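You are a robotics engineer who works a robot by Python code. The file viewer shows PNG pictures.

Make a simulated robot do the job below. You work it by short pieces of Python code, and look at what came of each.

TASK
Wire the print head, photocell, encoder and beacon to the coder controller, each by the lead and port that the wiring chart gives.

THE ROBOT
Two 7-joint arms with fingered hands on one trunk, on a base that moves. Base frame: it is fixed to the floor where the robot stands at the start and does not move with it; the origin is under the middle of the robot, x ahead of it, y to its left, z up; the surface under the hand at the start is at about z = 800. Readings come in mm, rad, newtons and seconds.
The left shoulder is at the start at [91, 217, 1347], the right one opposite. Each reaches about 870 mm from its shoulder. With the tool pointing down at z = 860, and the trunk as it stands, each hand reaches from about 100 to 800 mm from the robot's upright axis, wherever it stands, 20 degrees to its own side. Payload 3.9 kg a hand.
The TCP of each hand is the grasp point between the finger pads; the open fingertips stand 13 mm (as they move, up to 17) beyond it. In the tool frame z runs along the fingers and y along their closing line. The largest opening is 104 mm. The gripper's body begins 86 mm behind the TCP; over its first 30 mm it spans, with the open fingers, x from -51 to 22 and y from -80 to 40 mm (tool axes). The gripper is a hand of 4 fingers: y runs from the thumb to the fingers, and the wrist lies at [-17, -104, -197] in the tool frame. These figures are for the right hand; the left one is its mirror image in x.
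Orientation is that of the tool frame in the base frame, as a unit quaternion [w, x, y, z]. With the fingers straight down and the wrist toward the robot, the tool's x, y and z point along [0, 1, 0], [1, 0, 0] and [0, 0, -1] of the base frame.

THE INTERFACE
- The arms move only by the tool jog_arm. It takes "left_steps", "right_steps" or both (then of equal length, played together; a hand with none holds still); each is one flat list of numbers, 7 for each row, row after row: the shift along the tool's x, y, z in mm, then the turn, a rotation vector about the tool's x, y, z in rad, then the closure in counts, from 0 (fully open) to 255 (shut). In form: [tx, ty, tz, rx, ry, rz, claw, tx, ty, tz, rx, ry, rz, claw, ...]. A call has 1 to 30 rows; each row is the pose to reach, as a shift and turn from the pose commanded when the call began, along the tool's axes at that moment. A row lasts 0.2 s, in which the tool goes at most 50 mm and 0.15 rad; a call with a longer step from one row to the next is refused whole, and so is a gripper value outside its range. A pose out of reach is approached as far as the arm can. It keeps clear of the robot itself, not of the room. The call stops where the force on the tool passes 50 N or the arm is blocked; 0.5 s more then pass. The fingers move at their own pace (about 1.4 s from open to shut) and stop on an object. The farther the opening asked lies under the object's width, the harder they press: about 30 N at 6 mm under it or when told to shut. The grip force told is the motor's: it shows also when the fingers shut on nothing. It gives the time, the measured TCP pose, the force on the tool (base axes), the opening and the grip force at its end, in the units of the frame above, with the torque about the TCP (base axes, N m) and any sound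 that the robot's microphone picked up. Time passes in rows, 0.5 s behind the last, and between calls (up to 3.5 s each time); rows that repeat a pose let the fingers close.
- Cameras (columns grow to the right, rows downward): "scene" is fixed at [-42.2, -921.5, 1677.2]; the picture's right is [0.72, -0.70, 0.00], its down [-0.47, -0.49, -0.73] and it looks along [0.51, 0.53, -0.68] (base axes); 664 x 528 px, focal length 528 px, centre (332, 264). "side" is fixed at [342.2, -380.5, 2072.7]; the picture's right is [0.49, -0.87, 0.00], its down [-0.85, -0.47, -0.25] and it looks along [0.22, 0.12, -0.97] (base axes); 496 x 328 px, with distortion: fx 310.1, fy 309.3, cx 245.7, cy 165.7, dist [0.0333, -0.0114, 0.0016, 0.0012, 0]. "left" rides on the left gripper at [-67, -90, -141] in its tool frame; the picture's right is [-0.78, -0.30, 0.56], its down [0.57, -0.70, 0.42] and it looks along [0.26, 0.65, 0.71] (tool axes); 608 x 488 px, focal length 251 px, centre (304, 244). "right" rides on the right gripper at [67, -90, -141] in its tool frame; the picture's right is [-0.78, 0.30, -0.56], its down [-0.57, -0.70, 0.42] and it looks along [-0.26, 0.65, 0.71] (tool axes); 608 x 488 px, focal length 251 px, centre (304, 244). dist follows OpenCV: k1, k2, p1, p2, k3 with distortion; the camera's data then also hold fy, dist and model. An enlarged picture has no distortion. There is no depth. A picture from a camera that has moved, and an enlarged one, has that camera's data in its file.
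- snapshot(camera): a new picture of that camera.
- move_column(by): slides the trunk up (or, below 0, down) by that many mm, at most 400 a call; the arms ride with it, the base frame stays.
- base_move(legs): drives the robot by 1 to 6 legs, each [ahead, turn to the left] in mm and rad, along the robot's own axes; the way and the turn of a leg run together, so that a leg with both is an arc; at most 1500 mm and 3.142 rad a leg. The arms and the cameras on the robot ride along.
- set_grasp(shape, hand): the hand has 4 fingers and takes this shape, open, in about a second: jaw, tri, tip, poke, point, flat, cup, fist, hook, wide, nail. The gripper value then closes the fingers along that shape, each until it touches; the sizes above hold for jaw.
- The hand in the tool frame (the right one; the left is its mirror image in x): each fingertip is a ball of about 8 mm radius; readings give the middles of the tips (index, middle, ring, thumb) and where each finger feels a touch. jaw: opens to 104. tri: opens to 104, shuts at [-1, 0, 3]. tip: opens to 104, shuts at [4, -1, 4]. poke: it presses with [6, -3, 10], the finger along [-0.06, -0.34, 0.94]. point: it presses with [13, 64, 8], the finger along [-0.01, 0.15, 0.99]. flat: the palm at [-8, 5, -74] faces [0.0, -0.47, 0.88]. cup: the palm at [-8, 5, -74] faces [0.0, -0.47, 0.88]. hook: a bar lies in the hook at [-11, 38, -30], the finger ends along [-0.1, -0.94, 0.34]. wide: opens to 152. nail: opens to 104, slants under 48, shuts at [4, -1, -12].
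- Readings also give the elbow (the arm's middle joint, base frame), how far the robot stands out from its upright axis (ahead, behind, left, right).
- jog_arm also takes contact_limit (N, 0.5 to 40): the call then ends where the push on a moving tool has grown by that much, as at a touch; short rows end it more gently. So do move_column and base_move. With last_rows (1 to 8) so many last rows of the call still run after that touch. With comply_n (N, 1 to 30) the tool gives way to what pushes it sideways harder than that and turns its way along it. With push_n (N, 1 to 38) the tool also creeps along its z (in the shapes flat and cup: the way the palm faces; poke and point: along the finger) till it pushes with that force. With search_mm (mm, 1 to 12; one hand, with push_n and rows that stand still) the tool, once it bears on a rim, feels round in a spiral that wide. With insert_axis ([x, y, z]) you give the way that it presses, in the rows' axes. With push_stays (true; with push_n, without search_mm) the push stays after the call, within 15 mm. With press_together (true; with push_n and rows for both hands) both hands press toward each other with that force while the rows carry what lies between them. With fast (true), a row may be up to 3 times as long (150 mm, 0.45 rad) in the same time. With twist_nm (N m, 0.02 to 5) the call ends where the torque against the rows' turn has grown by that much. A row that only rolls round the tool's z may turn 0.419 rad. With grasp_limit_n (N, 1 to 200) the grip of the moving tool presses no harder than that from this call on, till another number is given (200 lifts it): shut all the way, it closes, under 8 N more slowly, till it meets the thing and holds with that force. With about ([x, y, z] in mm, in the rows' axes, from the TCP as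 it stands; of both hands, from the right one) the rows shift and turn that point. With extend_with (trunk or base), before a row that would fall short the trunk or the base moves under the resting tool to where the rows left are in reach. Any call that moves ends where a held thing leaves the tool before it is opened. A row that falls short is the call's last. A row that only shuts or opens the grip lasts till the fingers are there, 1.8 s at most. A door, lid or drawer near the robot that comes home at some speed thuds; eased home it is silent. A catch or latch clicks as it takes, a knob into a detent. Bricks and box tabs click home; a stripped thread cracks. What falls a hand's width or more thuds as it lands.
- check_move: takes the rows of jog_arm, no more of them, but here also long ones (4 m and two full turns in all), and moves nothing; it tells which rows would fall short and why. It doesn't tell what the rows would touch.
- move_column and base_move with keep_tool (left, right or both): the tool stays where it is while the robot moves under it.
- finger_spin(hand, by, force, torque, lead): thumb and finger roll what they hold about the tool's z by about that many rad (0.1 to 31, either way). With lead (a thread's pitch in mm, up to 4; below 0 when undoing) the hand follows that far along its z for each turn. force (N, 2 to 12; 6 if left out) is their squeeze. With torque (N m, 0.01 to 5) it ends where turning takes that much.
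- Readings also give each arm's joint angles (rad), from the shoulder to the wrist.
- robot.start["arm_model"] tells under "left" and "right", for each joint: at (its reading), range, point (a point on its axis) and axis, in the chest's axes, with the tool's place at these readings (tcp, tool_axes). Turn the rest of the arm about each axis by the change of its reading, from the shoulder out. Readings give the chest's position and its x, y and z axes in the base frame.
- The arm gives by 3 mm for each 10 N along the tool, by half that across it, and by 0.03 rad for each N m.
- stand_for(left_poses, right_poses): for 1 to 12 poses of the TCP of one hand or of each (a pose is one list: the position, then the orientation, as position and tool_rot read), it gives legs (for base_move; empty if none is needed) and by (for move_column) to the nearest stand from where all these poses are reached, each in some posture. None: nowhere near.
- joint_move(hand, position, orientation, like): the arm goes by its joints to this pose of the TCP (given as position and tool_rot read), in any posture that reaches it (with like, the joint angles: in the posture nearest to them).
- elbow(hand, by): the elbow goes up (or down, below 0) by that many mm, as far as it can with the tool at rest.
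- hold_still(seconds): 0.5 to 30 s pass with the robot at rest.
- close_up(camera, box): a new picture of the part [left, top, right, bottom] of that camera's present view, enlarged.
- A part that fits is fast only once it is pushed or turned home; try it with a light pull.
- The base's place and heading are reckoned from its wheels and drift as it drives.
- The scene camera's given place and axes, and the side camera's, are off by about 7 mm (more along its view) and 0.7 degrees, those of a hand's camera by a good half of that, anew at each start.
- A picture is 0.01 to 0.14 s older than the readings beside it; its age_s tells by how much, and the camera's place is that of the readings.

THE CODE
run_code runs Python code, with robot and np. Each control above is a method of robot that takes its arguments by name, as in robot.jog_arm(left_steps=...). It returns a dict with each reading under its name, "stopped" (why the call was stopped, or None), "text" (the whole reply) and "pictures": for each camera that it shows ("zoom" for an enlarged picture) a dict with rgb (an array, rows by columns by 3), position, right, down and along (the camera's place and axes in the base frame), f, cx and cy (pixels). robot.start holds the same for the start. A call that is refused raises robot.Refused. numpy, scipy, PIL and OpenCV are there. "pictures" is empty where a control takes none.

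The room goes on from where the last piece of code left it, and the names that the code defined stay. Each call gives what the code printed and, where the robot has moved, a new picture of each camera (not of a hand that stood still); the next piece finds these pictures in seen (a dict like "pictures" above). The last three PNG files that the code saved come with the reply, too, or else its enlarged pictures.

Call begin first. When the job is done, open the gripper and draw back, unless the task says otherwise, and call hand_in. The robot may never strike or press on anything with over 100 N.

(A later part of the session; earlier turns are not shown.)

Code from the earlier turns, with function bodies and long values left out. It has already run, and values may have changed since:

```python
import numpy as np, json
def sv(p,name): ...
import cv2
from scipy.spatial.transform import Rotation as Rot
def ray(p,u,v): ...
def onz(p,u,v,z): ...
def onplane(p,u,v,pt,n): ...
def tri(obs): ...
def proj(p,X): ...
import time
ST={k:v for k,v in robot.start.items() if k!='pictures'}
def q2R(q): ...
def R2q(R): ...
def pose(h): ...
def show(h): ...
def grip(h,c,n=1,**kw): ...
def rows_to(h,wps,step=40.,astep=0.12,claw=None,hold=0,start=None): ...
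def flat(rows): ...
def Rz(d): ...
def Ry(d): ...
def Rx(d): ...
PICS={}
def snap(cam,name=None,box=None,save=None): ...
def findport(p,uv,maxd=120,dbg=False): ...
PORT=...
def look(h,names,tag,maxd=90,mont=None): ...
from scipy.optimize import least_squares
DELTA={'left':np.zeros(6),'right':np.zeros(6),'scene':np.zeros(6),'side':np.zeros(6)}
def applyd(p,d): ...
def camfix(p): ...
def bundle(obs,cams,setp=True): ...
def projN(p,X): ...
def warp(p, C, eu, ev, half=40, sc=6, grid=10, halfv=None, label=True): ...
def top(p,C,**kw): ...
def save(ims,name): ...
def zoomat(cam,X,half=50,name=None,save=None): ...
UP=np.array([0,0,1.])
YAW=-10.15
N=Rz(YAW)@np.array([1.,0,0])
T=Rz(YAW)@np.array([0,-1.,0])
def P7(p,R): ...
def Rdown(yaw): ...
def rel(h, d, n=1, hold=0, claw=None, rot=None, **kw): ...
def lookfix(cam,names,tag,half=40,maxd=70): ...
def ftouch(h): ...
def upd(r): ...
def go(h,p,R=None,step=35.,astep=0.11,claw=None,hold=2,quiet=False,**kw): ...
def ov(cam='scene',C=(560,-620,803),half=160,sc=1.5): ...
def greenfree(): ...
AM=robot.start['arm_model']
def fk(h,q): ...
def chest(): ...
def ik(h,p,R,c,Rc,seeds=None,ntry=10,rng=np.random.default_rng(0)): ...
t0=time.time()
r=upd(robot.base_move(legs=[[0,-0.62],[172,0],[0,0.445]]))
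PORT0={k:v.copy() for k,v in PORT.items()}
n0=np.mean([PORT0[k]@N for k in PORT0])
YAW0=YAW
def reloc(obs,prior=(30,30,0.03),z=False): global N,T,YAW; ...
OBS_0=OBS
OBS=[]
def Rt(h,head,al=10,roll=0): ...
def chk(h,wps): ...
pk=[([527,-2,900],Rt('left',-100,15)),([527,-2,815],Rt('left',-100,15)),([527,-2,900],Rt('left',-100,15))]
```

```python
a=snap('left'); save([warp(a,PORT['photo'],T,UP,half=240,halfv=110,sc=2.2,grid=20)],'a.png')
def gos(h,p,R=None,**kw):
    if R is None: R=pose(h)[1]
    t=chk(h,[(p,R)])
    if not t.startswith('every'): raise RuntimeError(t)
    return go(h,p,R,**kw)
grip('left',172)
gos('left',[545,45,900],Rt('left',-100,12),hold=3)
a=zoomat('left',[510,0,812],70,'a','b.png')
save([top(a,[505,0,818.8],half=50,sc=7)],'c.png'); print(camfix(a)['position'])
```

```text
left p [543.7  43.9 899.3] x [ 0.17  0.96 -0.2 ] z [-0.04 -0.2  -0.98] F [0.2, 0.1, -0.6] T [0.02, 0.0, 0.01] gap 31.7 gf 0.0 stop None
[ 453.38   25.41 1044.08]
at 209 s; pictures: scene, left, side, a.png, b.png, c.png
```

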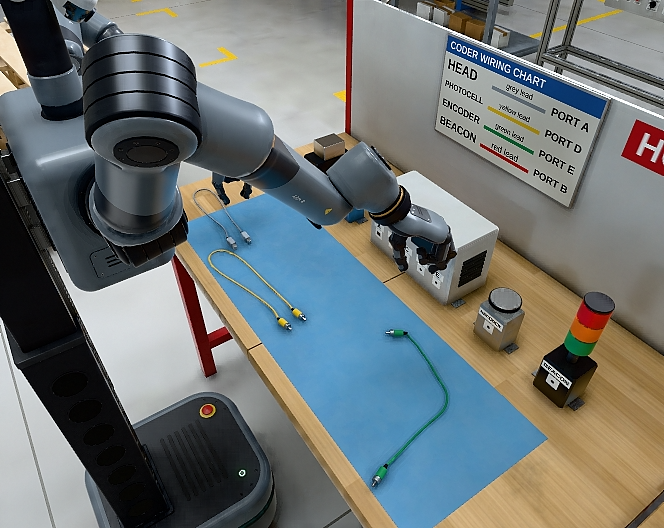

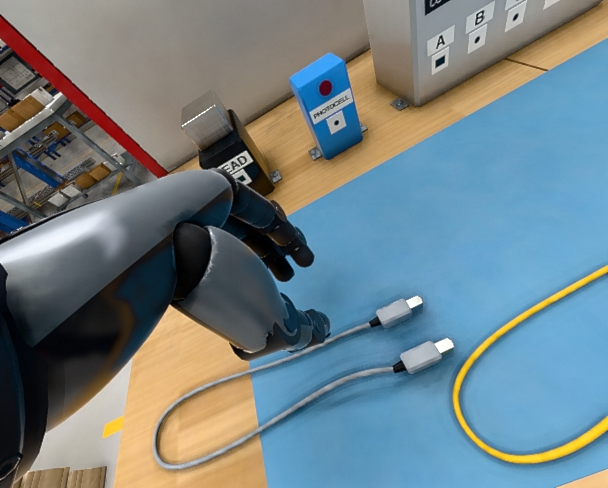

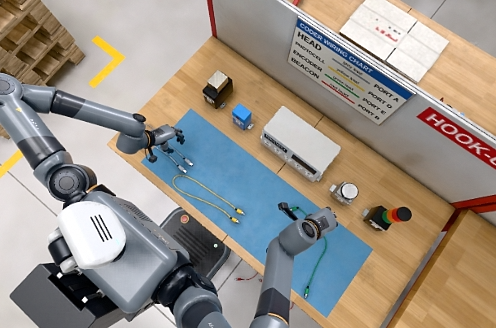

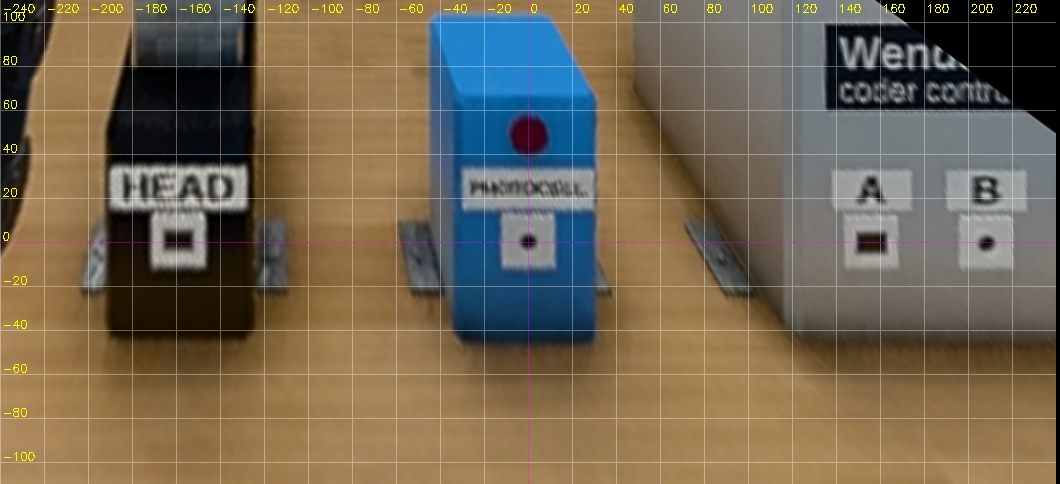

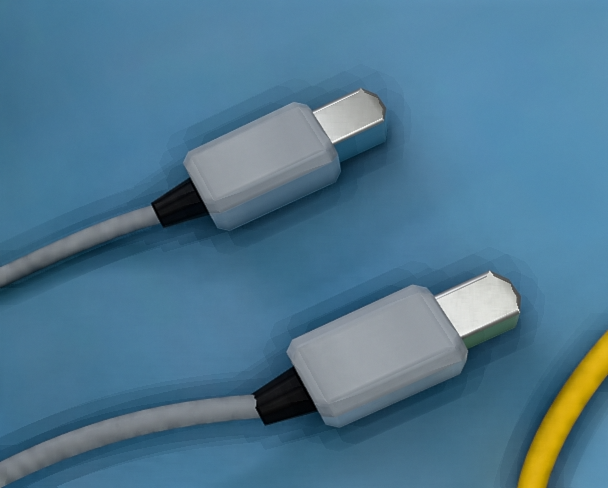

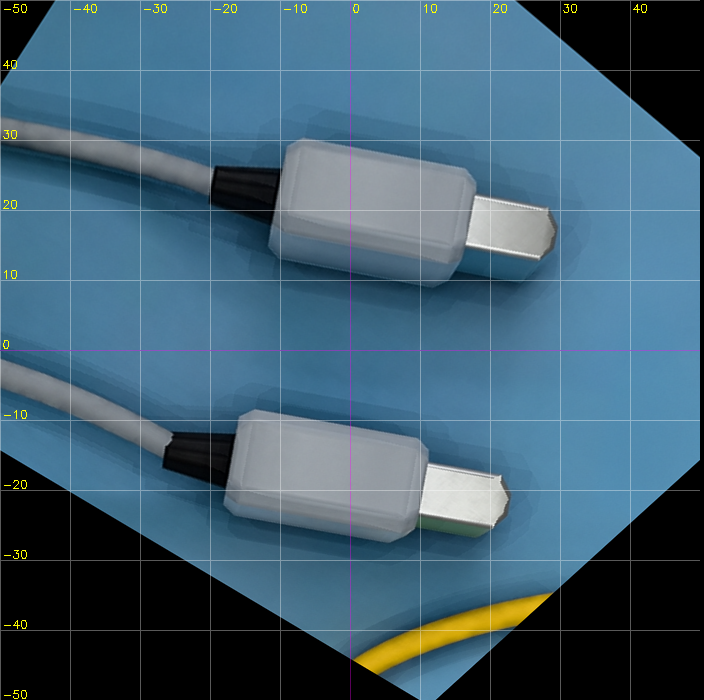

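```python
grip('left',188)
G=np.array([526.6,1.1,0]); Rg=Rt('left',-98.9,12)
gos('left',G+[0,0,845],Rg,hold=3)
def toolview(h,name=None,z=None,half=35,sc=7):
    p,R=pose(h); a=zoomat(h,p+R@np.array([0,0,10]),55,name)
    return a
a=zoomat('left',G+[0,0,815],55,'a','a.png')
p,R=pose('left')
save([top(a,[p[0],p[1],818.8],half=35,sc=7)],'b.png'); print(ST['left_fingertips'])
```

```text
left p [528.7   1.5 846. ] x [ 0.15  0.96 -0.21] z [-0.04 -0.21 -0.98] F [0.3, -0.2, 0.0] T [0.01, 0.0, -0.02] gap 28.9 gf 0.0 stop None
[[-9.1, 20.3, 4.6], [10.3, 20.7, 4.2], [29.3, -6.8, -54.0], [-0.4, -21.2, 1.9]]
at 211 s; pictures: scene, left, side, a.png, b.png
```

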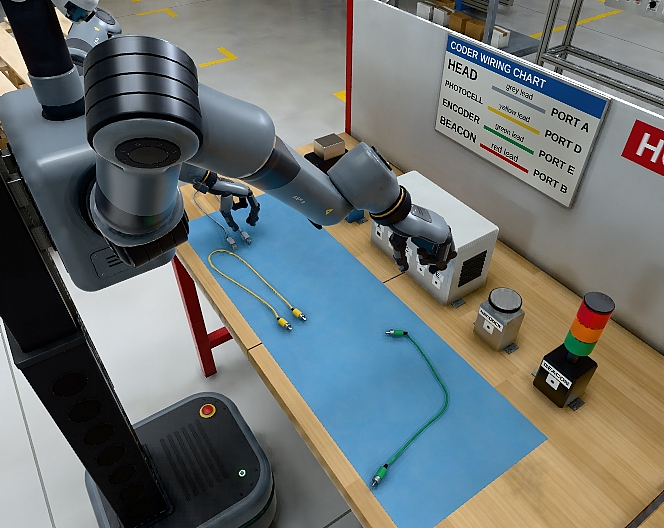

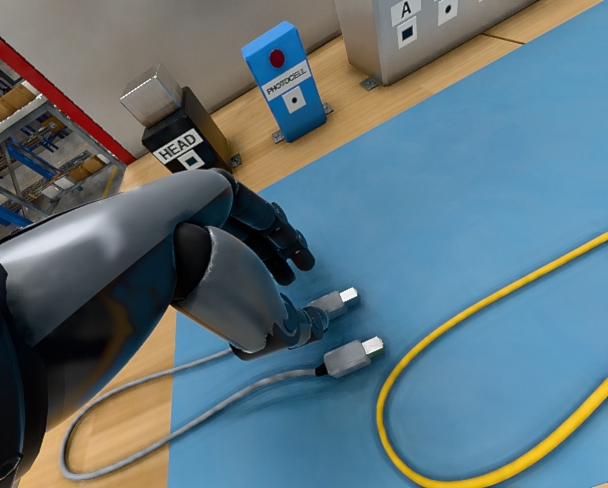

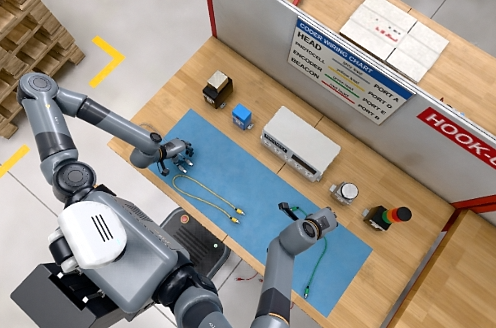

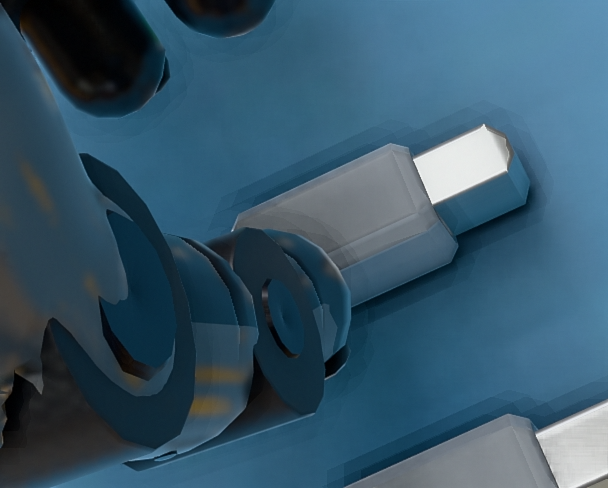

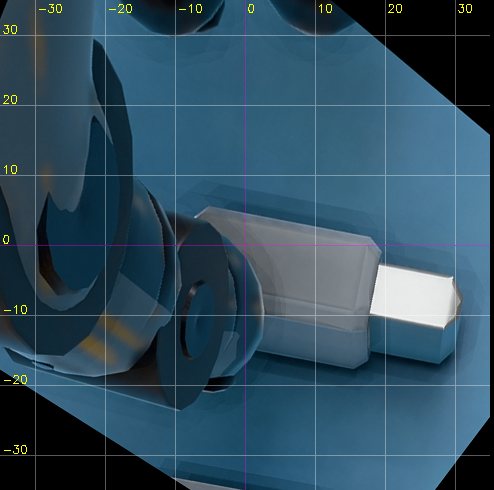

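```python
rel('left',[-2.2,0.3,-21],3)
rel('left',[0,0,-14],14,contact_limit=2.5)
rel('left',[0,0,0.7],1)
r=grip('left',255,2,grasp_limit_n=200); show('left'); print(r['left_fingertips'],r.get('left_touch'))
rel('left',[15,0,45],8,hold=2); print(ST['left_fingertips'])
a=zoomat('left',pose('left')[0]+pose('left')[1]@[-15,0,8],50,'inh','a.png')
```

```text
left p [525.2   2.5 824.9] x [ 0.15  0.96 -0.21] z [-0.04 -0.21 -0.98] F [-0.1, -0.5, 0.4] T [0.04, -0.04, -0.02] gap 28.9 gf 0.2 stop None
left p [525.1   2.7 816.1] x [ 0.15  0.96 -0.21] z [-0.04 -0.21 -0.98] F [0.3, -0.7, 1.3] T [0.03, -0.01, 0.02] gap 28.7 gf 0.1 stop stopped in row 13 (left hand): the force on the tool changed by as much as was asked; the commanded pose now lies on the row's line, as far along as the tool got
    left_touch: [-, [15.4, 17.5, 13.9], -, -]
left p [525.    2.7 816.1] x [ 0.15  0.96 -0.21] z [-0.04 -0.21 -0.98] F [0.9, 0.1, 1.2] T [0.0, -0.02, 0.05] gap 29.4 gf 0.0 stop None
    left_touch: [-, [16.3, 19.5, 12.9], -, -]
left p [525.    2.8 815.9] x [ 0.15  0.96 -0.21] z [-0.04 -0.21 -0.98] F [-0.3, 1.1, 0.0] T [0.01, 0.01, -0.01] gap 10.4 gf 21.0 stop None
[[-7.6, 10.7, 3.2], [11.5, 10.2, 3.4], [30.1, -7.7, -57.9], [0.2, -12.8, 1.9]] [[-7.6, 5.9, 3.1], [7.3, 5.2, 4.4], None, [-0.3, -8.8, 1.9]]
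left p [541.6   1.6 860.5] x [ 0.15  0.96 -0.21] z [-0.04 -0.21 -0.98] F [0.5, 0.3, -0.3] T [-0.03, -0.01, 0.01] gap 9.1 gf 20.8 stop None
    left_mean force: [0.33, -0.12, 0.42]
    left_touch: [[-8.2, 5.6, 2.4], [6.6, 5.9, 4.3], -, [-0.4, -8.1, 2.1]]
[[-7.6, 10.7, 3.2], [11.6, 9.4, 4.4], [30.7, -4.6, -63.9], [0.2, -12.8, 1.9]]
at 220 s; pictures: scene, left, side, a.png
```

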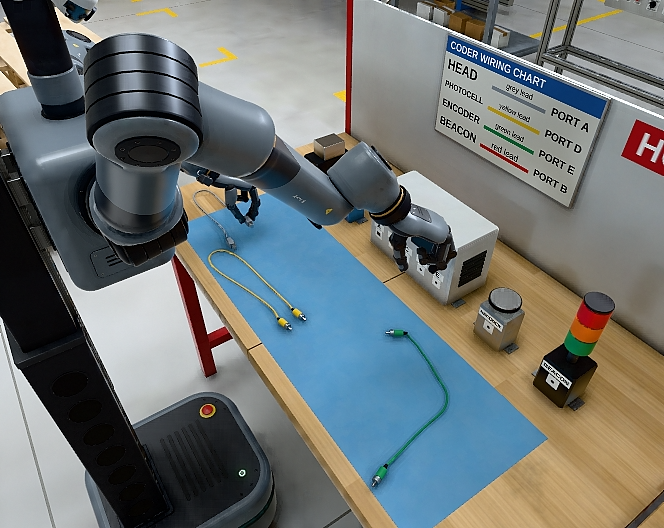

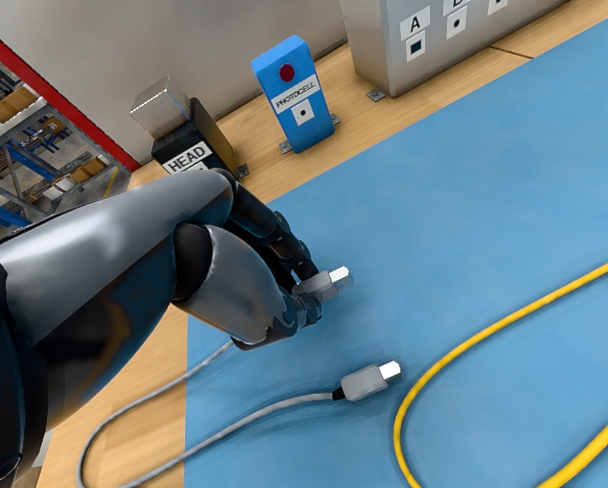

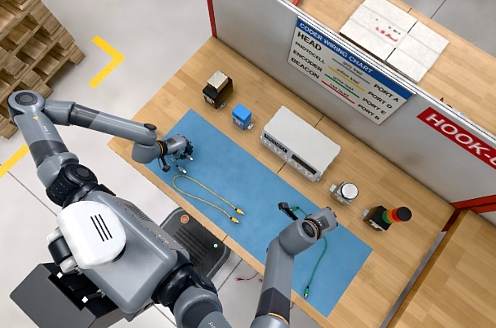

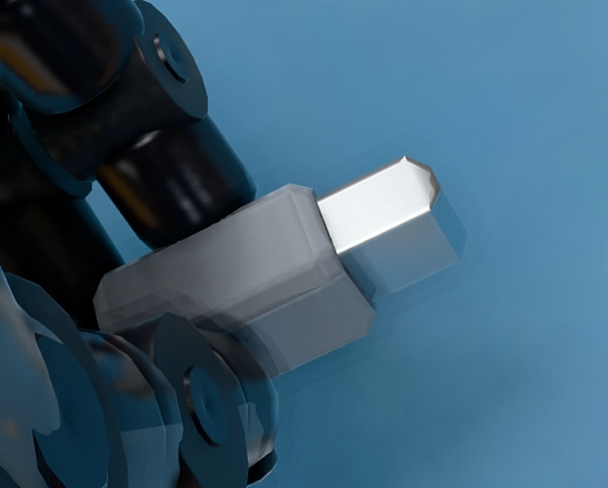

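```python
H=PORT['head']
gos('left',[575,20,890],Rt('left',-60,12,30),step=15,astep=0.09,hold=0)
gos('left',H-N*150+UP*45,Rt('left',YAW,12,65),step=15,astep=0.09,hold=0)
gos('left',H-N*100+UP*25,Rt('left',YAW,12,90),step=15,astep=0.09,hold=3)
print(ftouch('left'),ST['left_elbow'])
a=zoomat('left',pose('left')[0]+pose('left')[1]@[-15,0,8],50,'inh2','a.png')
```

```text
left p [573.6  21.2 890.6] x [-0.58  0.8  -0.18] z [-0.32 -0.42 -0.85] F [-0.2, 0.4, -0.4] T [0.02, 0.0, -0.03] gap 8.5 gf 21.3 stop None
left p [648.8  70.9 896.9] x [-1.   -0.01 -0.09] z [ 0.05 -0.91 -0.41] F [0.5, 0.2, -0.7] T [-0.02, 0.03, 0.04] gap 7.8 gf 21.5 stop None
left p [695.2  64.3 874.6] x [-1.   -0.04  0.  ] z [ 0.04 -1.    0.01] F [0.2, 0.1, -0.3] T [-0.04, -0.02, 0.03] gap 2.6 gf 20.7 stop None
[[-6.4, 6.1, 4.0], [7.8, 6.0, 6.6], None, [0.7, -7.3, 2.7]] [366.4, 346.1, 1111.1]
at 226 s; pictures: scene, left, side, a.png
```

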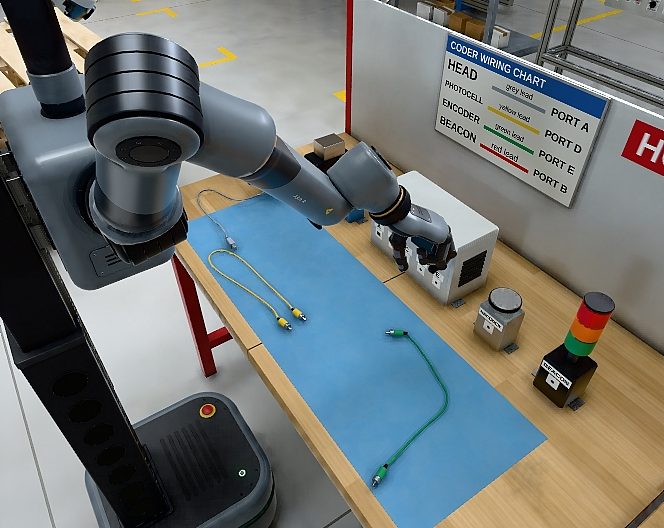

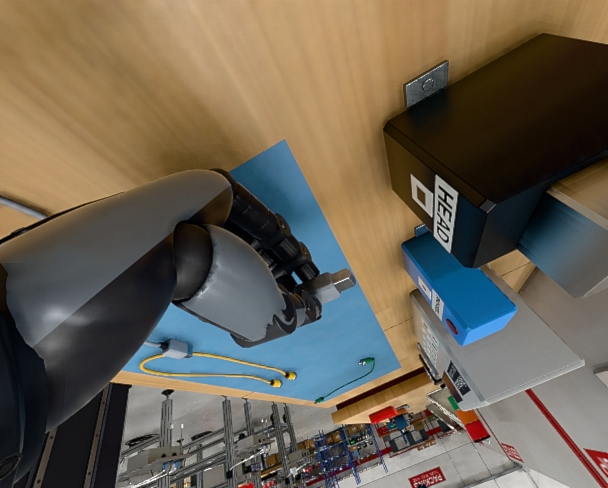

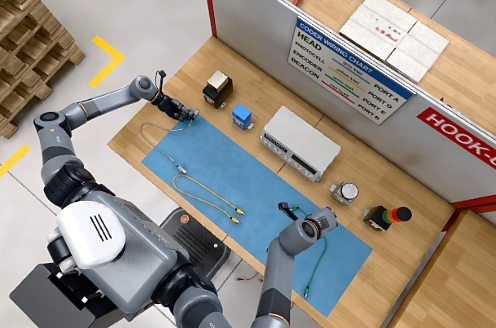

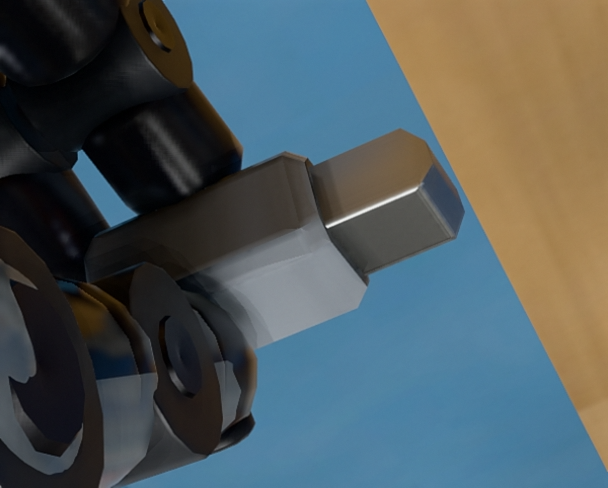

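```python
print(ST['left_fingertips'])
def inhand(p,z=4,half=32,sc=7):
    ph,R=p['hand']; q=camfix(p)
    return warp(p,ph+R@np.array([-10,0,z]),R@np.array([-1.,0,0]),R@np.array([0,1.,0]),half=half,sc=sc,grid=5,halfv=22)
r=upd(robot.hold_still(seconds=1)); show('left'); print(r['left_fingertips'],ftouch('left'))
a=zoomat('left',pose('left')[0]+pose('left')[1]@[-15,0,8],50,'inh3')
save([inhand(PICS[k]) for k in('inh','inh2','inh3')],'a.png')
for k in('inh','inh2','inh3'): print(PICS[k]['cx'],PICS[k]['cy'],PICS[k]['f'])
```

```text
[[-7.6, 11.8, 3.9], [10.6, 7.6, 5.6], [29.7, -3.8, -65.3], [0.9, -13.2, 2.9]]
left p [695.2  64.2 874.5] x [-1.   -0.04  0.  ] z [ 0.04 -1.    0.  ] F [-0.2, -0.5, -1.1] T [-0.02, 0.01, 0.01] gap 2.7 gf 20.4 stop None
[[-7.6, 11.8, 3.9], [10.6, 7.6, 5.6], [29.7, -3.8, -65.3], [0.9, -13.2, 2.9]] [[-6.8, 5.6, 4.1], [8.5, 6.8, 7.3], None, [-0.7, -6.3, 3.1]]
165.4 24.1 1509.6
145.9 -17.4 1523.4
145.9 -17.4 1523.4
at 227 s; pictures: scene, left, side, a.png
```

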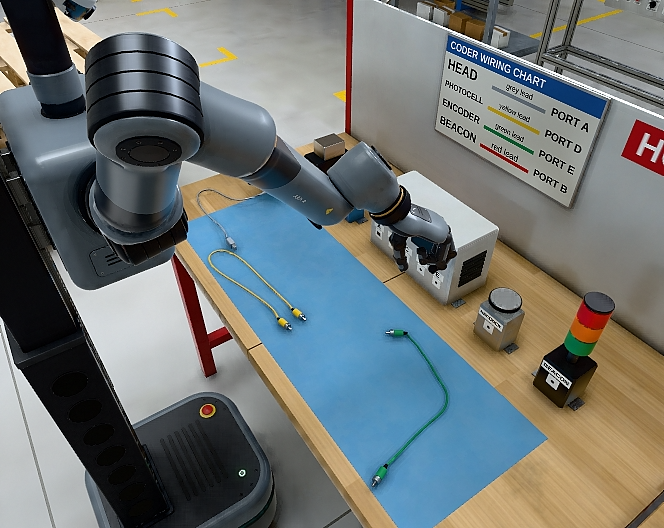

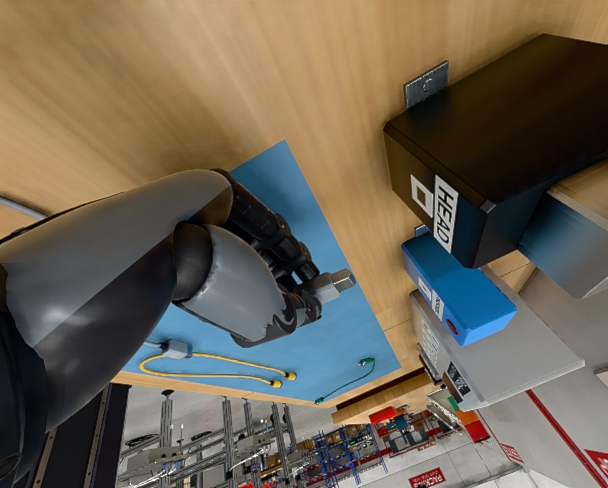

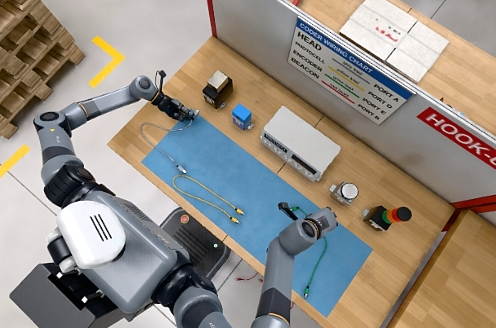

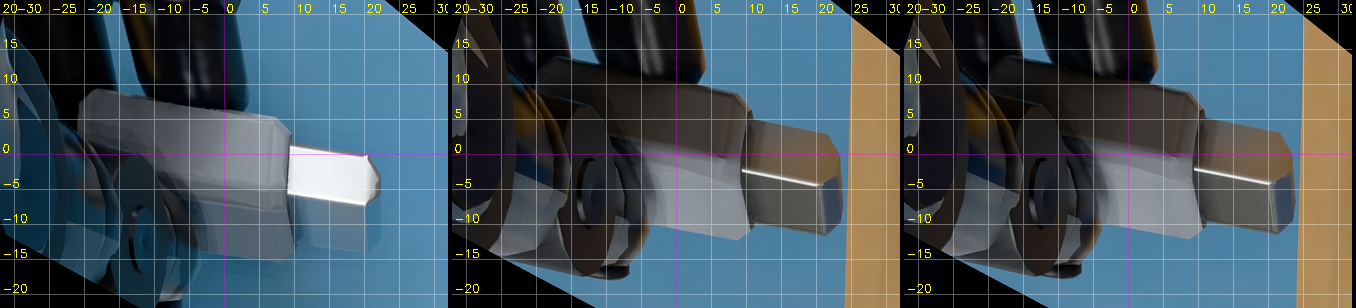

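```python
def camrel(p):
    ph,R=p['hand'];Rc=np.array([p['right'],p['down'],p['along']]).T
    return R.T@(p['position']-ph),R.T@Rc
ref=camrel(PICS['inh'])[1]
for k in('L1','g1','g2','g3','inh','inh2','inh3'):
    t,Rr_=camrel(PICS[k]);print(k,t,np.degrees(Rot.from_matrix(Rr_@ref.T).as_rotvec()))
seenT=set()
for o in OBS_0:
    if o['h']=='left' and o['tag'] not in seenT:
        seenT.add(o['tag']);t,Rr_=camrel(o['p']);print(o['tag'],t,np.degrees(Rot.from_matrix(Rr_@ref.T).as_rotvec()))
print(ST['left_tool_rot'],PICS['inh3']['position'].tolist(),PICS['inh3']['along'].tolist())
```

```text
L1 [ -66.03  -90.01 -139.7 ] [ 0.09 -0.12  0.02]
g1 [ -67.6   -89.2  -140.47] [0.12 0.   0.  ]
g2 [ -65.74  -89.68 -139.85] [-0.   -0.05  0.11]
g3 [ -66.83  -90.58 -138.94] [ 0.08 -0.02  0.11]
inh [ -65.72  -92.13 -138.77] [ 0. -0. -0.]
inh2 [ -66.97  -89.2  -142.27] [0.05 0.08 0.18]
inh3 [ -66.58  -88.9  -142.71] [ 0.15 -0.11  0.17]
0 [ -66.23  -90.51 -139.2 ] [ 0.04 -0.13 -0.09]
1 [ -66.21  -91.41 -139.59] [-0.05 -0.04  0.08]
2 [ -66.32  -90.33 -139.79] [-0.03 -0.12  0.1 ]
3 [ -66.08  -90.   -140.78] [-0.04 -0.07  0.11]
4 [ -67.16  -90.21 -140.01] [ 0.01 -0.16  0.09]
5 [ -66.12  -90.8  -140.5 ] [ 0.05 -0.14  0.11]
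7 [ -66.26  -90.71 -139.84] [ 0.02 -0.14  0.21]
8 [ -65.88  -90.37 -139.81] [0.21 0.02 0.02]
9 [ -65.89  -92.04 -140.13] [-0.08 -0.34  0.04]
[-0.013, 0.014, -0.706, 0.708] [756.4, 209.6, 962.9] [-0.2369, -0.7265, -0.645]
at 227 s; pictures: none, as the robot has not moved
```

```python
gos('right',[480,-520,1000],Rdown(-10))
r=upd(robot.elbow(hand='right',by=-330)); print(r['right_elbow'],r['right_joint angles'],r['stopped'])
a=zoomat('scene',PORT['head']-N*50,55,'a','a.png')
```

```text
Traceback (most recent call last):
  File "code42", line 2, in <module>
    gos('right',[480,-520,1000],Rdown(-10))
    ~~~^^^^^^^^^^^^^^^^^^^^^^^^^^^^^^^^^^^^
  File "code36", line 6, in gos
    if not t.startswith('every'): raise RuntimeError(t)
                                  ^^^^^^^^^^^^^^^^^^^^^
RuntimeError: right hand would fall short: row 1 (row 1: joint 2, 4 at its end (1 is at the shoulder); short by 77.0 mm and 0.454 rad; another posture of the arm reaches the last pose; with extend_with the robot looks for a place from which the rows are in reach)
at 227 s; pictures: scene, side
```

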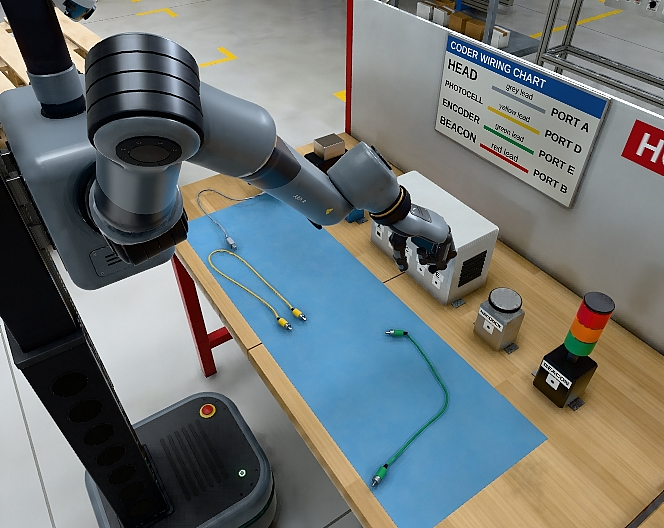

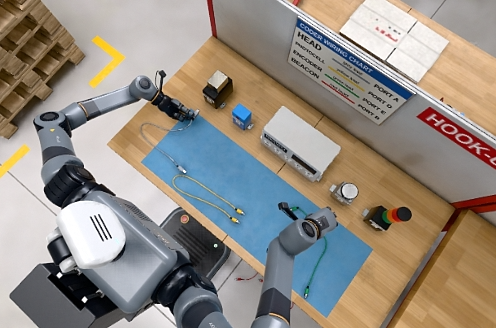

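```python
gos('right',[500,-760,960],Rdown(-25))
print(ST['right_elbow'])
r=upd(robot.elbow(hand='right',by=-250)); print(r['right_elbow'],r['right_joint angles'],r['stopped'])
a=zoomat('scene',PORT['head']-N*50,55,'a','a.png')
```

```text
right p [ 499.1 -761.6  961.9] x [0.42 0.91 0.  ] z [ 0.01 -0.   -1.  ] F [-1.0, -0.9, -0.5] T [-0.01, 0.04, -0.03] gap 28.7 gf 0.0 stop None
[148.2, -585.6, 1360.2]
[104.3, -597.9, 1307.6] [1.906, 2.075, -2.44, 1.871, 1.271, -0.45, 0.581] None
at 233 s; pictures: scene, right, side, a.png
```

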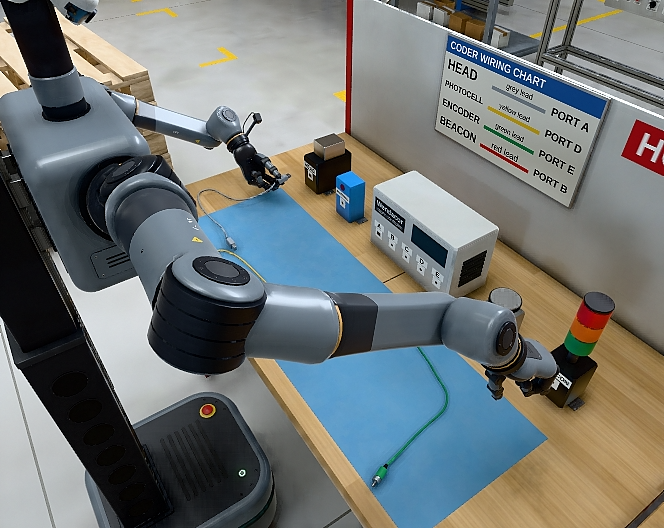

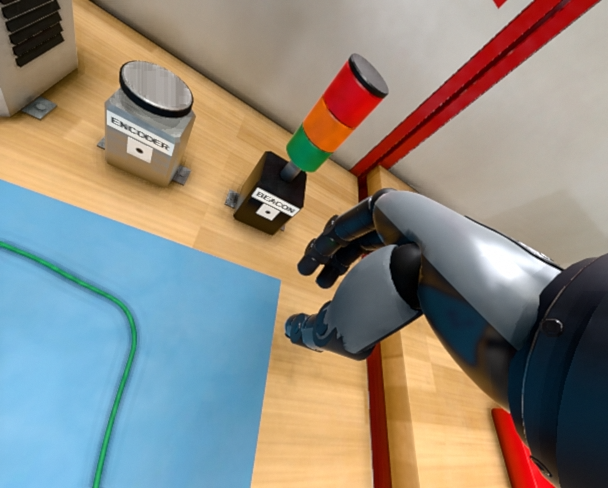

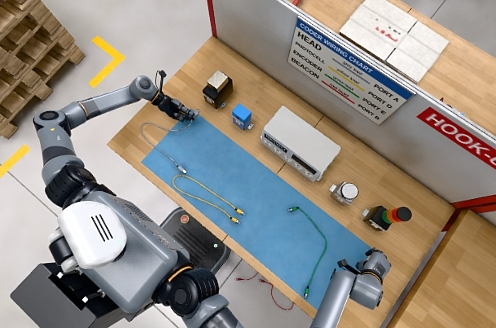

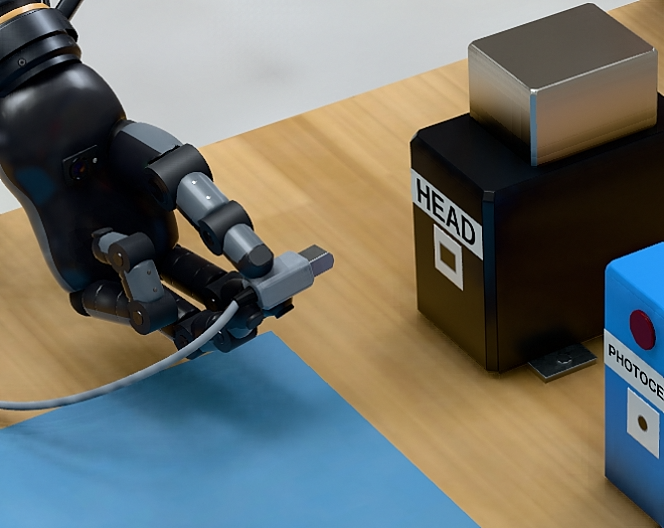

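```python
OBS=[]
def lookfix(cam,names,tag,half=55,maxd=70):
    p=snap(cam);H,W=p['rgb'].shape[:2];out={}
    for n in names:
        u,v=projN(camfix(p),PORT[n]);hv=half*H/W
        z=snap(cam,None,[u-half,v-hv,u+half,v+hv]);pr=proj(camfix(z),PORT[n]);uv=findport(z,pr,maxd)
        if uv is not None: OBS.append(dict(h=cam,n=n,tag=tag,uv=uv,p=z)); out[n]=(uv-pr).round(1)
    print(out)
lookfix('scene',['head','photo','A','B','C','D','E'],'s',maxd=60)
def fitcam(cam,obs):
    def res(d):
        r=[]
        for o in obs:
            q=applyd(o['p'],d);X=PORT[o['n']];r+=list((proj(q,X)-o['uv'])/q['f']*np.linalg.norm(X-q['position'])/0.3)
        return np.array(r+list(d[:3]/[7,7,14])+list(d[3:]/0.012))
    s=least_squares(res,DELTA[cam],loss='soft_l1',x_scale=[1,1,1,.001,.001,.001]);DELTA[cam]=s.x;print(s.x[:3],np.degrees(s.x[3:]),(s.fun[:-6]*.3).round(1))
fitcam('scene',OBS)
def crop(p,c,half,k,gamma=0.7,grid=20):
    x0,y0=int(c[0]-half),int(c[1]-half*0.8);w,h=int(2*half),int(1.6*half)
    M=np.array([[k,0,-x0*k+(k-1)/2],[0,k,-y0*k+(k-1)/2]],float)
    im=cv2.warpAffine(p['rgb'],M,(w*k,h*k),flags=cv2.INTER_CUBIC)
    im=(255*(im/255.)**gamma).astype(np.uint8)
    for x in range(x0+(-x0)%grid,x0+w,grid): cv2.line(im,((x-x0)*k,0),((x-x0)*k,8),(255,255,0),1);cv2.putText(im,str(x),((x-x0)*k+2,20),0,0.35,(255,255,0),1)
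    for y in range(y0+(-y0)%grid,y0+h,grid): cv2.line(im,(0,(y-y0)*k),(8,(y-y0)*k),(255,255,0),1);cv2.putText(im,str(y),(10,(y-y0)*k+4),0,0.35,(255,255,0),1)
    return im,(x0,y0,k)
PICS['sc']=zoomat('scene',pose('left')[0]+N*20,55)
im,o1=crop(PICS['sc'],proj(camfix(PICS['sc']),pose('left')[0]+N*12),60,7);save([im],'a.png');print(o1)
im,o2=crop(PICS['inh3'],(290,240),210,2,grid=50);save([im],'b.png');print(o2)
```

```text
{'head': array([26.5, 26.5]), 'photo': array([28. , 26.7]), 'A': array([29.6, 26.8]), 'B': array([30.5, 27.3]), 'C': array([31.5, 27.8]), 'D': array([32. , 27.9]), 'E': array([33.4, 28.8])}
[-2.32 -1.84  6.24] [ 0.43 -0.41  0.08] [ 0.  -0.  -0.1 -0.   0.   0.1 -0.   0.  -0.  -0.   0.1  0.  -0.  -0.1]
(257, 221, 7)
(80, 72, 2)
at 233 s; pictures: a.png, b.png
```

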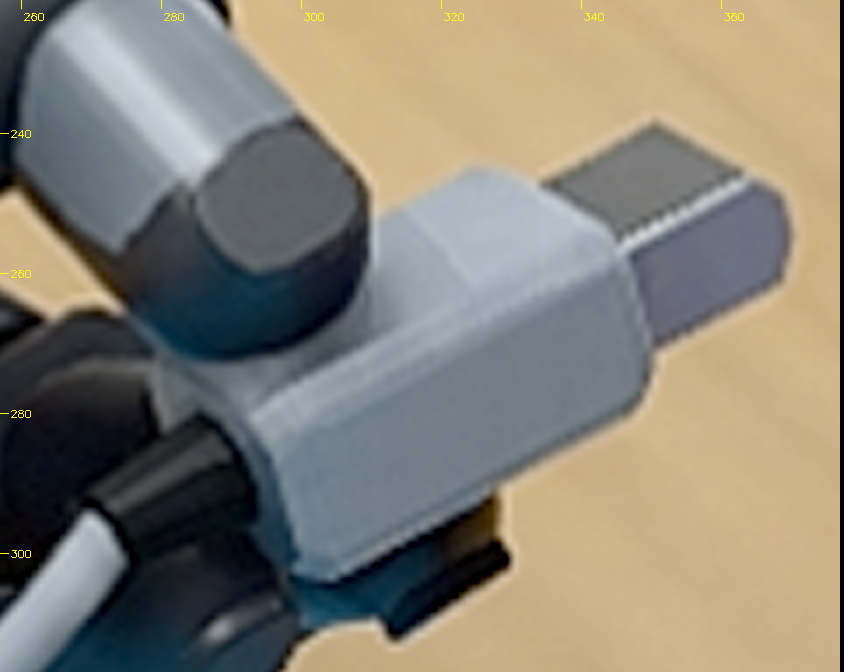

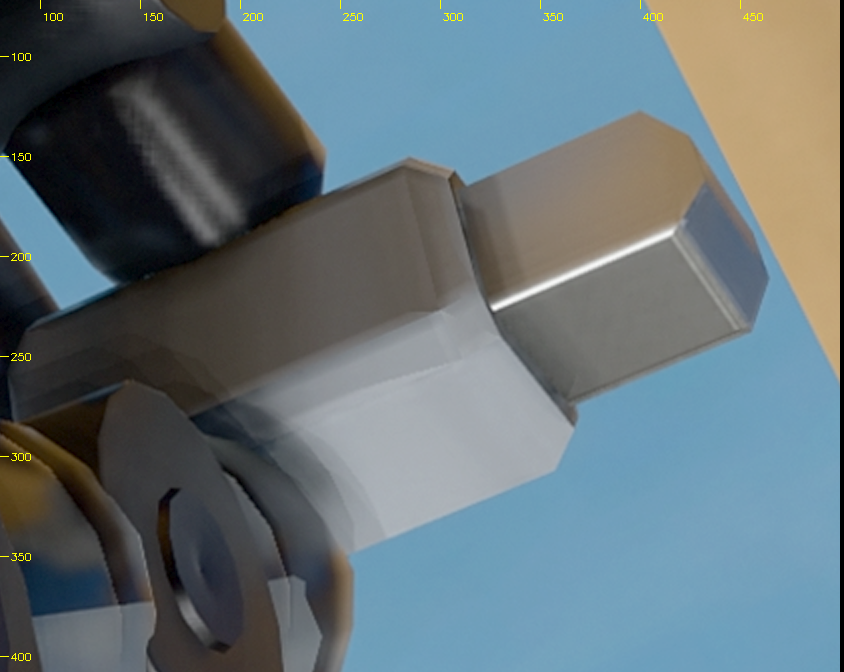

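```python
def cp(o,pt): return np.array([o[0]+pt[0]/o[2],o[1]+pt[1]/o[2]])
def Rport(): return np.array([N,-T,UP]).T
def fitplug(views,X0,R0,w=1.0):
    # views: list of (picture, [(model pt, uv)], [(uv1,uv2)] lines along the axis)
    def res(x):
        X=x[:3];R=R0@Rot.from_rotvec(x[3:6]).as_matrix();r=[]
        for i,(p,pts,lines) in enumerate(views):
            q=camfix(p);sc=np.linalg.norm(X-q['position'])/q['f'];off=x[6:8] if i==1 else 0
            for m,uv in pts: r+=list(((proj(q,X+R@np.array(m))-uv)*sc+off)/0.25)
            for u1,u2 in lines:
                n=np.cross(ray(q,*u1)[1],ray(q,*u2)[1]);n/=np.linalg.norm(n)
                r.append(n@R[:,0]*np.linalg.norm(np.array(u1)-u2)*sc/0.2)
        return np.array(r+list(x[6:8]/1.0))
    s=least_squares(res,np.r_[X0,0,0,0,0,0],x_scale=[1,1,1,.02,.02,.02,1,1]);x=s.x
    R=R0@Rot.from_rotvec(x[3:6]).as_matrix()
    sd=np.sqrt(np.diag(np.linalg.inv(s.jac.T@s.jac)))
    print('X',x[:3],'roll,pitch,yaw vs port',np.degrees(Rot.from_matrix(Rport().T@R).as_rotvec()),'sd',np.degrees(sd[3:6]),'off',x[6:],'res',s.fun.round(1))
    return x[:3],R
c=10.3
vl=(PICS['inh3'],[((c,6,-4),cp(o2,(640,112))),((c,6,4),cp(o2,(675,232))),((c,-6,4),cp(o2,(750,332))),((0,6,4),cp(o2,(492,309))),((0,6,-4),cp(o2,(466,186))),((0,-6,4),cp(o2,(572,404)))],[(cp(o2,(40,320)),cp(o2,(408,158))),(cp(o2,(350,553)),cp(o2,(556,470)))])
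vs=(PICS['sc'],[((c,6,4),cp(o1,(657,122))),((c,-6,4),cp(o1,(750,178))),((c,-6,-4),cp(o1,(782,282))),((0,-6,4),cp(o1,(620,249)))],[(cp(o1,(338,581)),cp(o1,(635,410))),(cp(o1,(255,415)),cp(o1,(590,245)))])
X,Rp=fitplug([vl,vs],pose('left')[0]+N*19,Rport())
p,R=pose('left');print('in tool',R.T@(X-p),R.T@Rp)
```

```text
X [715.6   57.55 875.06] roll,pitch,yaw vs port [-6.37 -6.96  3.29] sd [1.01 0.31 0.4 ] off [ 2.73 -1.57] res [-0.9 -0.1  0.3 -0.8 -0.2  1.2  1.1 -1.1 -0.7 -0.   1.2  0.8  0.5 -0.1 -1.3 -1.2  0.6  0.5 -0.6  0.8  0.5  0.3  2.7 -2.7  2.7 -1.6]
in tool [-19.8   -0.93   5.44] [[-0.98 -0.16  0.1 ]
 [-0.12  0.11 -0.99]
 [ 0.15 -0.98 -0.13]]
at 233 s; pictures: none, as the robot has not moved
```

```python
INH=(R.T@(X-p),R.T@Rp)
def handfor(Xd,Rd=None):
    Rd=Rport() if Rd is None else Rd
    Rh=Rd@INH[1].T; return np.array(Xd)-Rh@INH[0],Rh
ph,Rh=handfor(H-N*60+UP*12); gos('left',ph,Rh,step=10,astep=0.05)
ph,Rh=handfor(H-N*28); r=go('left',ph,Rh,step=4,hold=2,contact_limit=3)
print(ftouch('left'))
PICS['l']=zoomat('left',H-N*18,55); PICS['sc']=zoomat('scene',H-N*18,55)
im,o1=crop(PICS['sc'],proj(camfix(PICS['sc']),H-N*22),70,6);save([im],'a.png');print(o1)
im,o2=crop(PICS['l'],(304,244),230,2,grid=50);save([im],'b.png');print(o2)
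sv(PICS['sc'],'c.png')
```

```text
left p [716.8  63.  865.3] x [-0.99  0.01  0.1 ] z [-0.02 -0.99 -0.13] F [0.3, 0.3, -0.2] T [0.0, 0.0, -0.01] gap 2.7 gf 21.0 stop None
left p [747.8  57.2 852.6] x [-0.99  0.01  0.1 ] z [-0.02 -0.99 -0.13] F [-0.1, 0.4, -0.5] T [-0.01, 0.0, -0.03] gap 2.7 gf 20.7 stop None
[[-6.3, 5.9, 4.3], [7.4, 5.8, 6.7], None, [-0.1, -6.7, 3.0]]
(253, 210, 6)
(74, 60, 2)
at 237 s; pictures: scene, left, side, a.png, b.png, c.png
```

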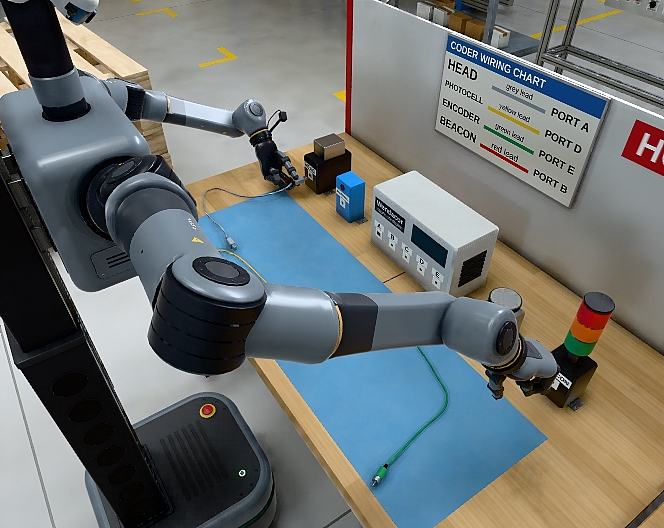

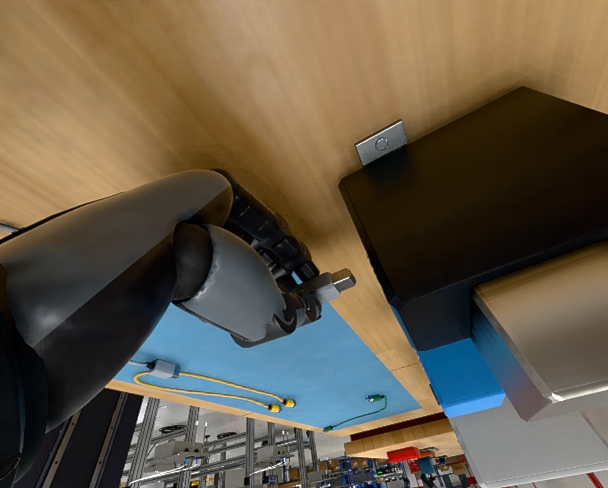

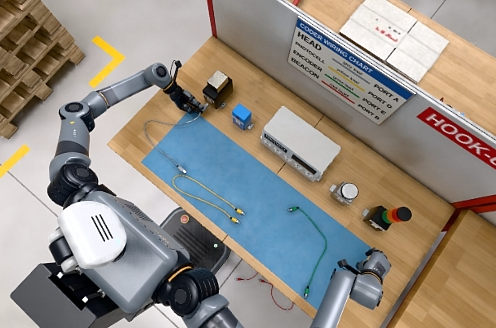

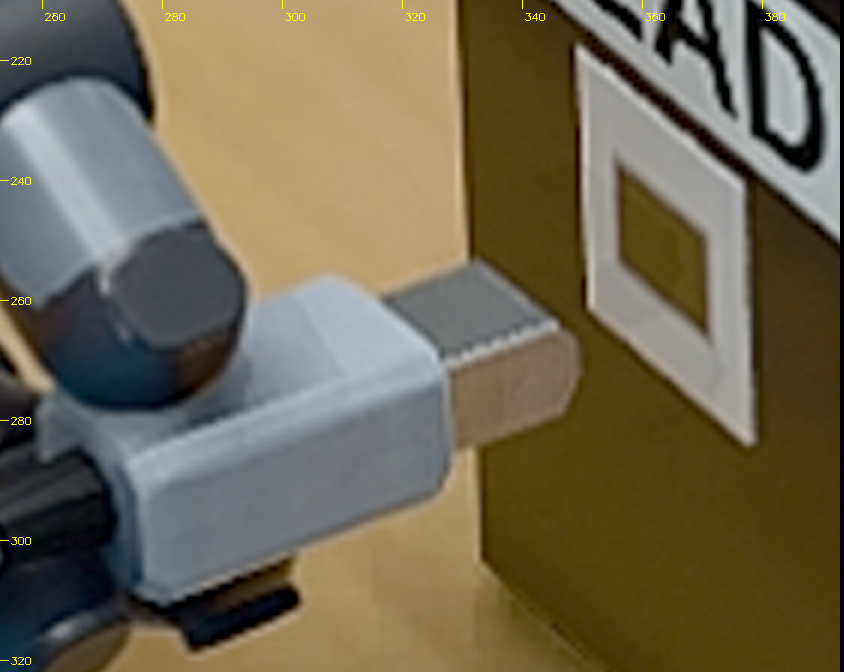

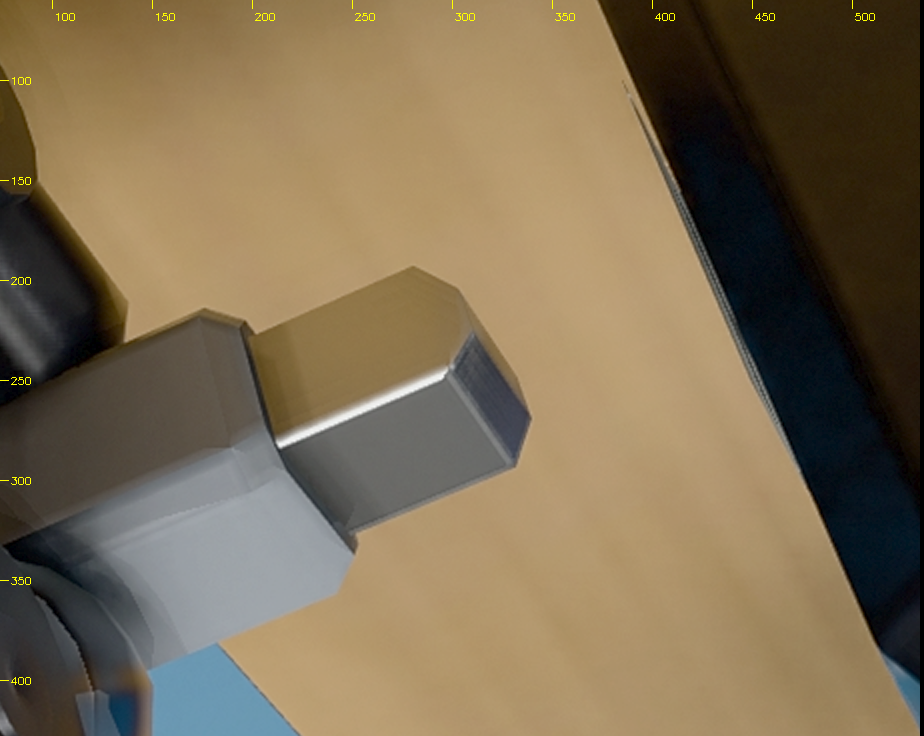

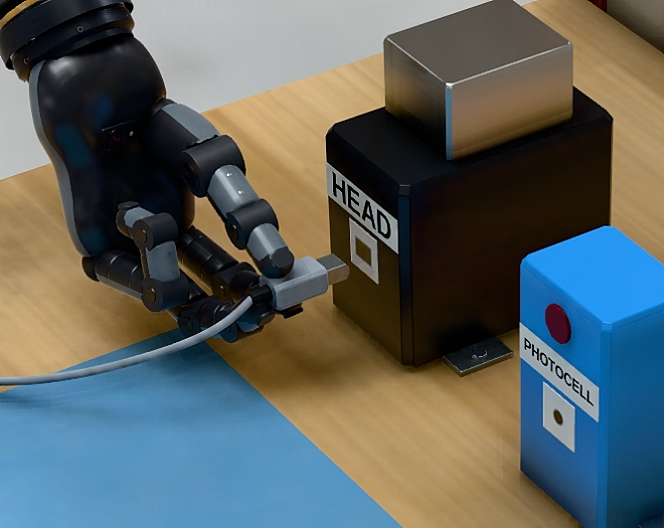

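```python
def solve_offset(port,scpic,scpts,gap,portuv=None):
    # plug origin with given gap (origin to panel), matching the scene picture
    q=camfix(scpic); Pp=PORT[port]
    uv=findport(scpic,proj(q,Pp),20) if portuv is None else portuv
    d=uv-proj(q,Pp) if uv is not None else np.zeros(2)
    def res(x):
        X=Pp-N*gap+T*x[0]+UP*x[1]
        return np.concatenate([proj(q,X+Rport()@np.array(m))+d-u for m,u in scpts])
    s=least_squares(res,[0,0]); print('port px corr',d.round(1),'right',s.x[0].round(2),'up',s.x[1].round(2),'res',s.fun.round(1)); return s.x
vl=(PICS['l'],[((c,6,-4),cp(o2,(414,266))),((c,6,4),cp(o2,(449,372))),((c,-6,4),cp(o2,(515,467))),((0,6,4),cp(o2,(279,446))),((0,6,-4),cp(o2,(254,336))),((0,-6,4),cp(o2,(350,533)))],[(cp(o2,(0,403)),cp(o2,(204,308))),(cp(o2,(150,670)),cp(o2,(338,595)))])
vs=(PICS['sc'],[((c,6,4),cp(o1,(480,261))),((c,-6,4),cp(o1,(560,325))),((c,-6,-4),cp(o1,(563,411))),((0,-6,4),cp(o1,(443,365)))],[(cp(o1,(172,601)),cp(o1,(438,494))),(cp(o1,(128,466)),cp(o1,(410,357)))])
X,Rp=fitplug([vl,vs],H-N*28,Rport())
q=camfix(PICS['l']); n=np.cross(ray(q,*cp(o2,(625,80)))[1],ray(q,*cp(o2,(797,465)))[1]); n/=np.linalg.norm(n); n*=np.sign(n@N)
print('plane normal',n,N,'gap',-(X-q['position'])@n, 'by model',(H-X)@N,(X-H)@T,(X-H)@UP)
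gap=-(X-q['position'])@n
solve_offset('head',PICS['sc'],vs[1],gap)
```

```text
X [766.65  48.73 849.19] roll,pitch,yaw vs port [-0.02 -0.27  0.92] sd [1.02 0.36 0.43] off [ 3.25 -1.08] res [-1.  -0.2 -0.8  0.1  0.1  1.2  0.8 -1.1 -0.3 -0.6  2.1  0.7  1.5 -0.3 -1.6 -1.7 -0.4  0.2  0.   0.5  1.1  1.2  1.  -0.   3.3 -1.1]
plane normal [ 0.98 -0.2  -0.  ] [ 0.98 -0.17  0.  ] gap 25.73341835016435 by model 28.521461489652456 1.9883450630143251 -1.4136456678454579
port px corr [-0.2  0.2] right 3.85 up 0.04 res [-0.4 -1.  -0.1  0.1  0.   0.4  0.5  0.5]
at 237 s; pictures: none, as the robot has not moved
```

```python
rel('left',-T*3.0+N*8+UP*0.3,4,hold=3,rot=np.radians([0,0,-0.8]),contact_limit=3)
def views(port,back=15,cams=('scene','side','left'),k=(7,10,2),half=(55,36,230)):
    ims=[];O={}
    for cam,kk,hh in zip(cams,k,half):
        X=PORT[port]-N*back
        p=zoomat(cam,X,{'scene':55,'side':41}.get(cam,55),cam)
        im,o=crop(p,proj(camfix(p),X) if cam in('scene','side') else (304,244),hh,kk,grid=50 if kk<4 else 20);O[cam]=o;ims.append(im)
    for im,nm in zip(ims,'abc'): save([im],nm+'.png')
    print(O);return O
O=views('head',12)
```

```text
left p [755.1  59.4 851.7] x [-0.99  0.03  0.1 ] z [-0.04 -0.99 -0.12] F [0.1, -0.8, -0.5] T [0.03, -0.02, -0.01] gap 2.7 gf 20.9 stop None
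    left_mean force: [-0.05, -0.01, -0.21]
    left_touch: [[-6.5, 6.4, 4.1], [8.0, 6.7, 7.3], -, [-0.6, -7.1, 3.5]]
{'scene': (274, 218, 7), 'side': (209, 132, 10), 'left': (74, 60, 2)}
at 238 s; pictures: scene, left, side, a.png, b.png, c.png
```

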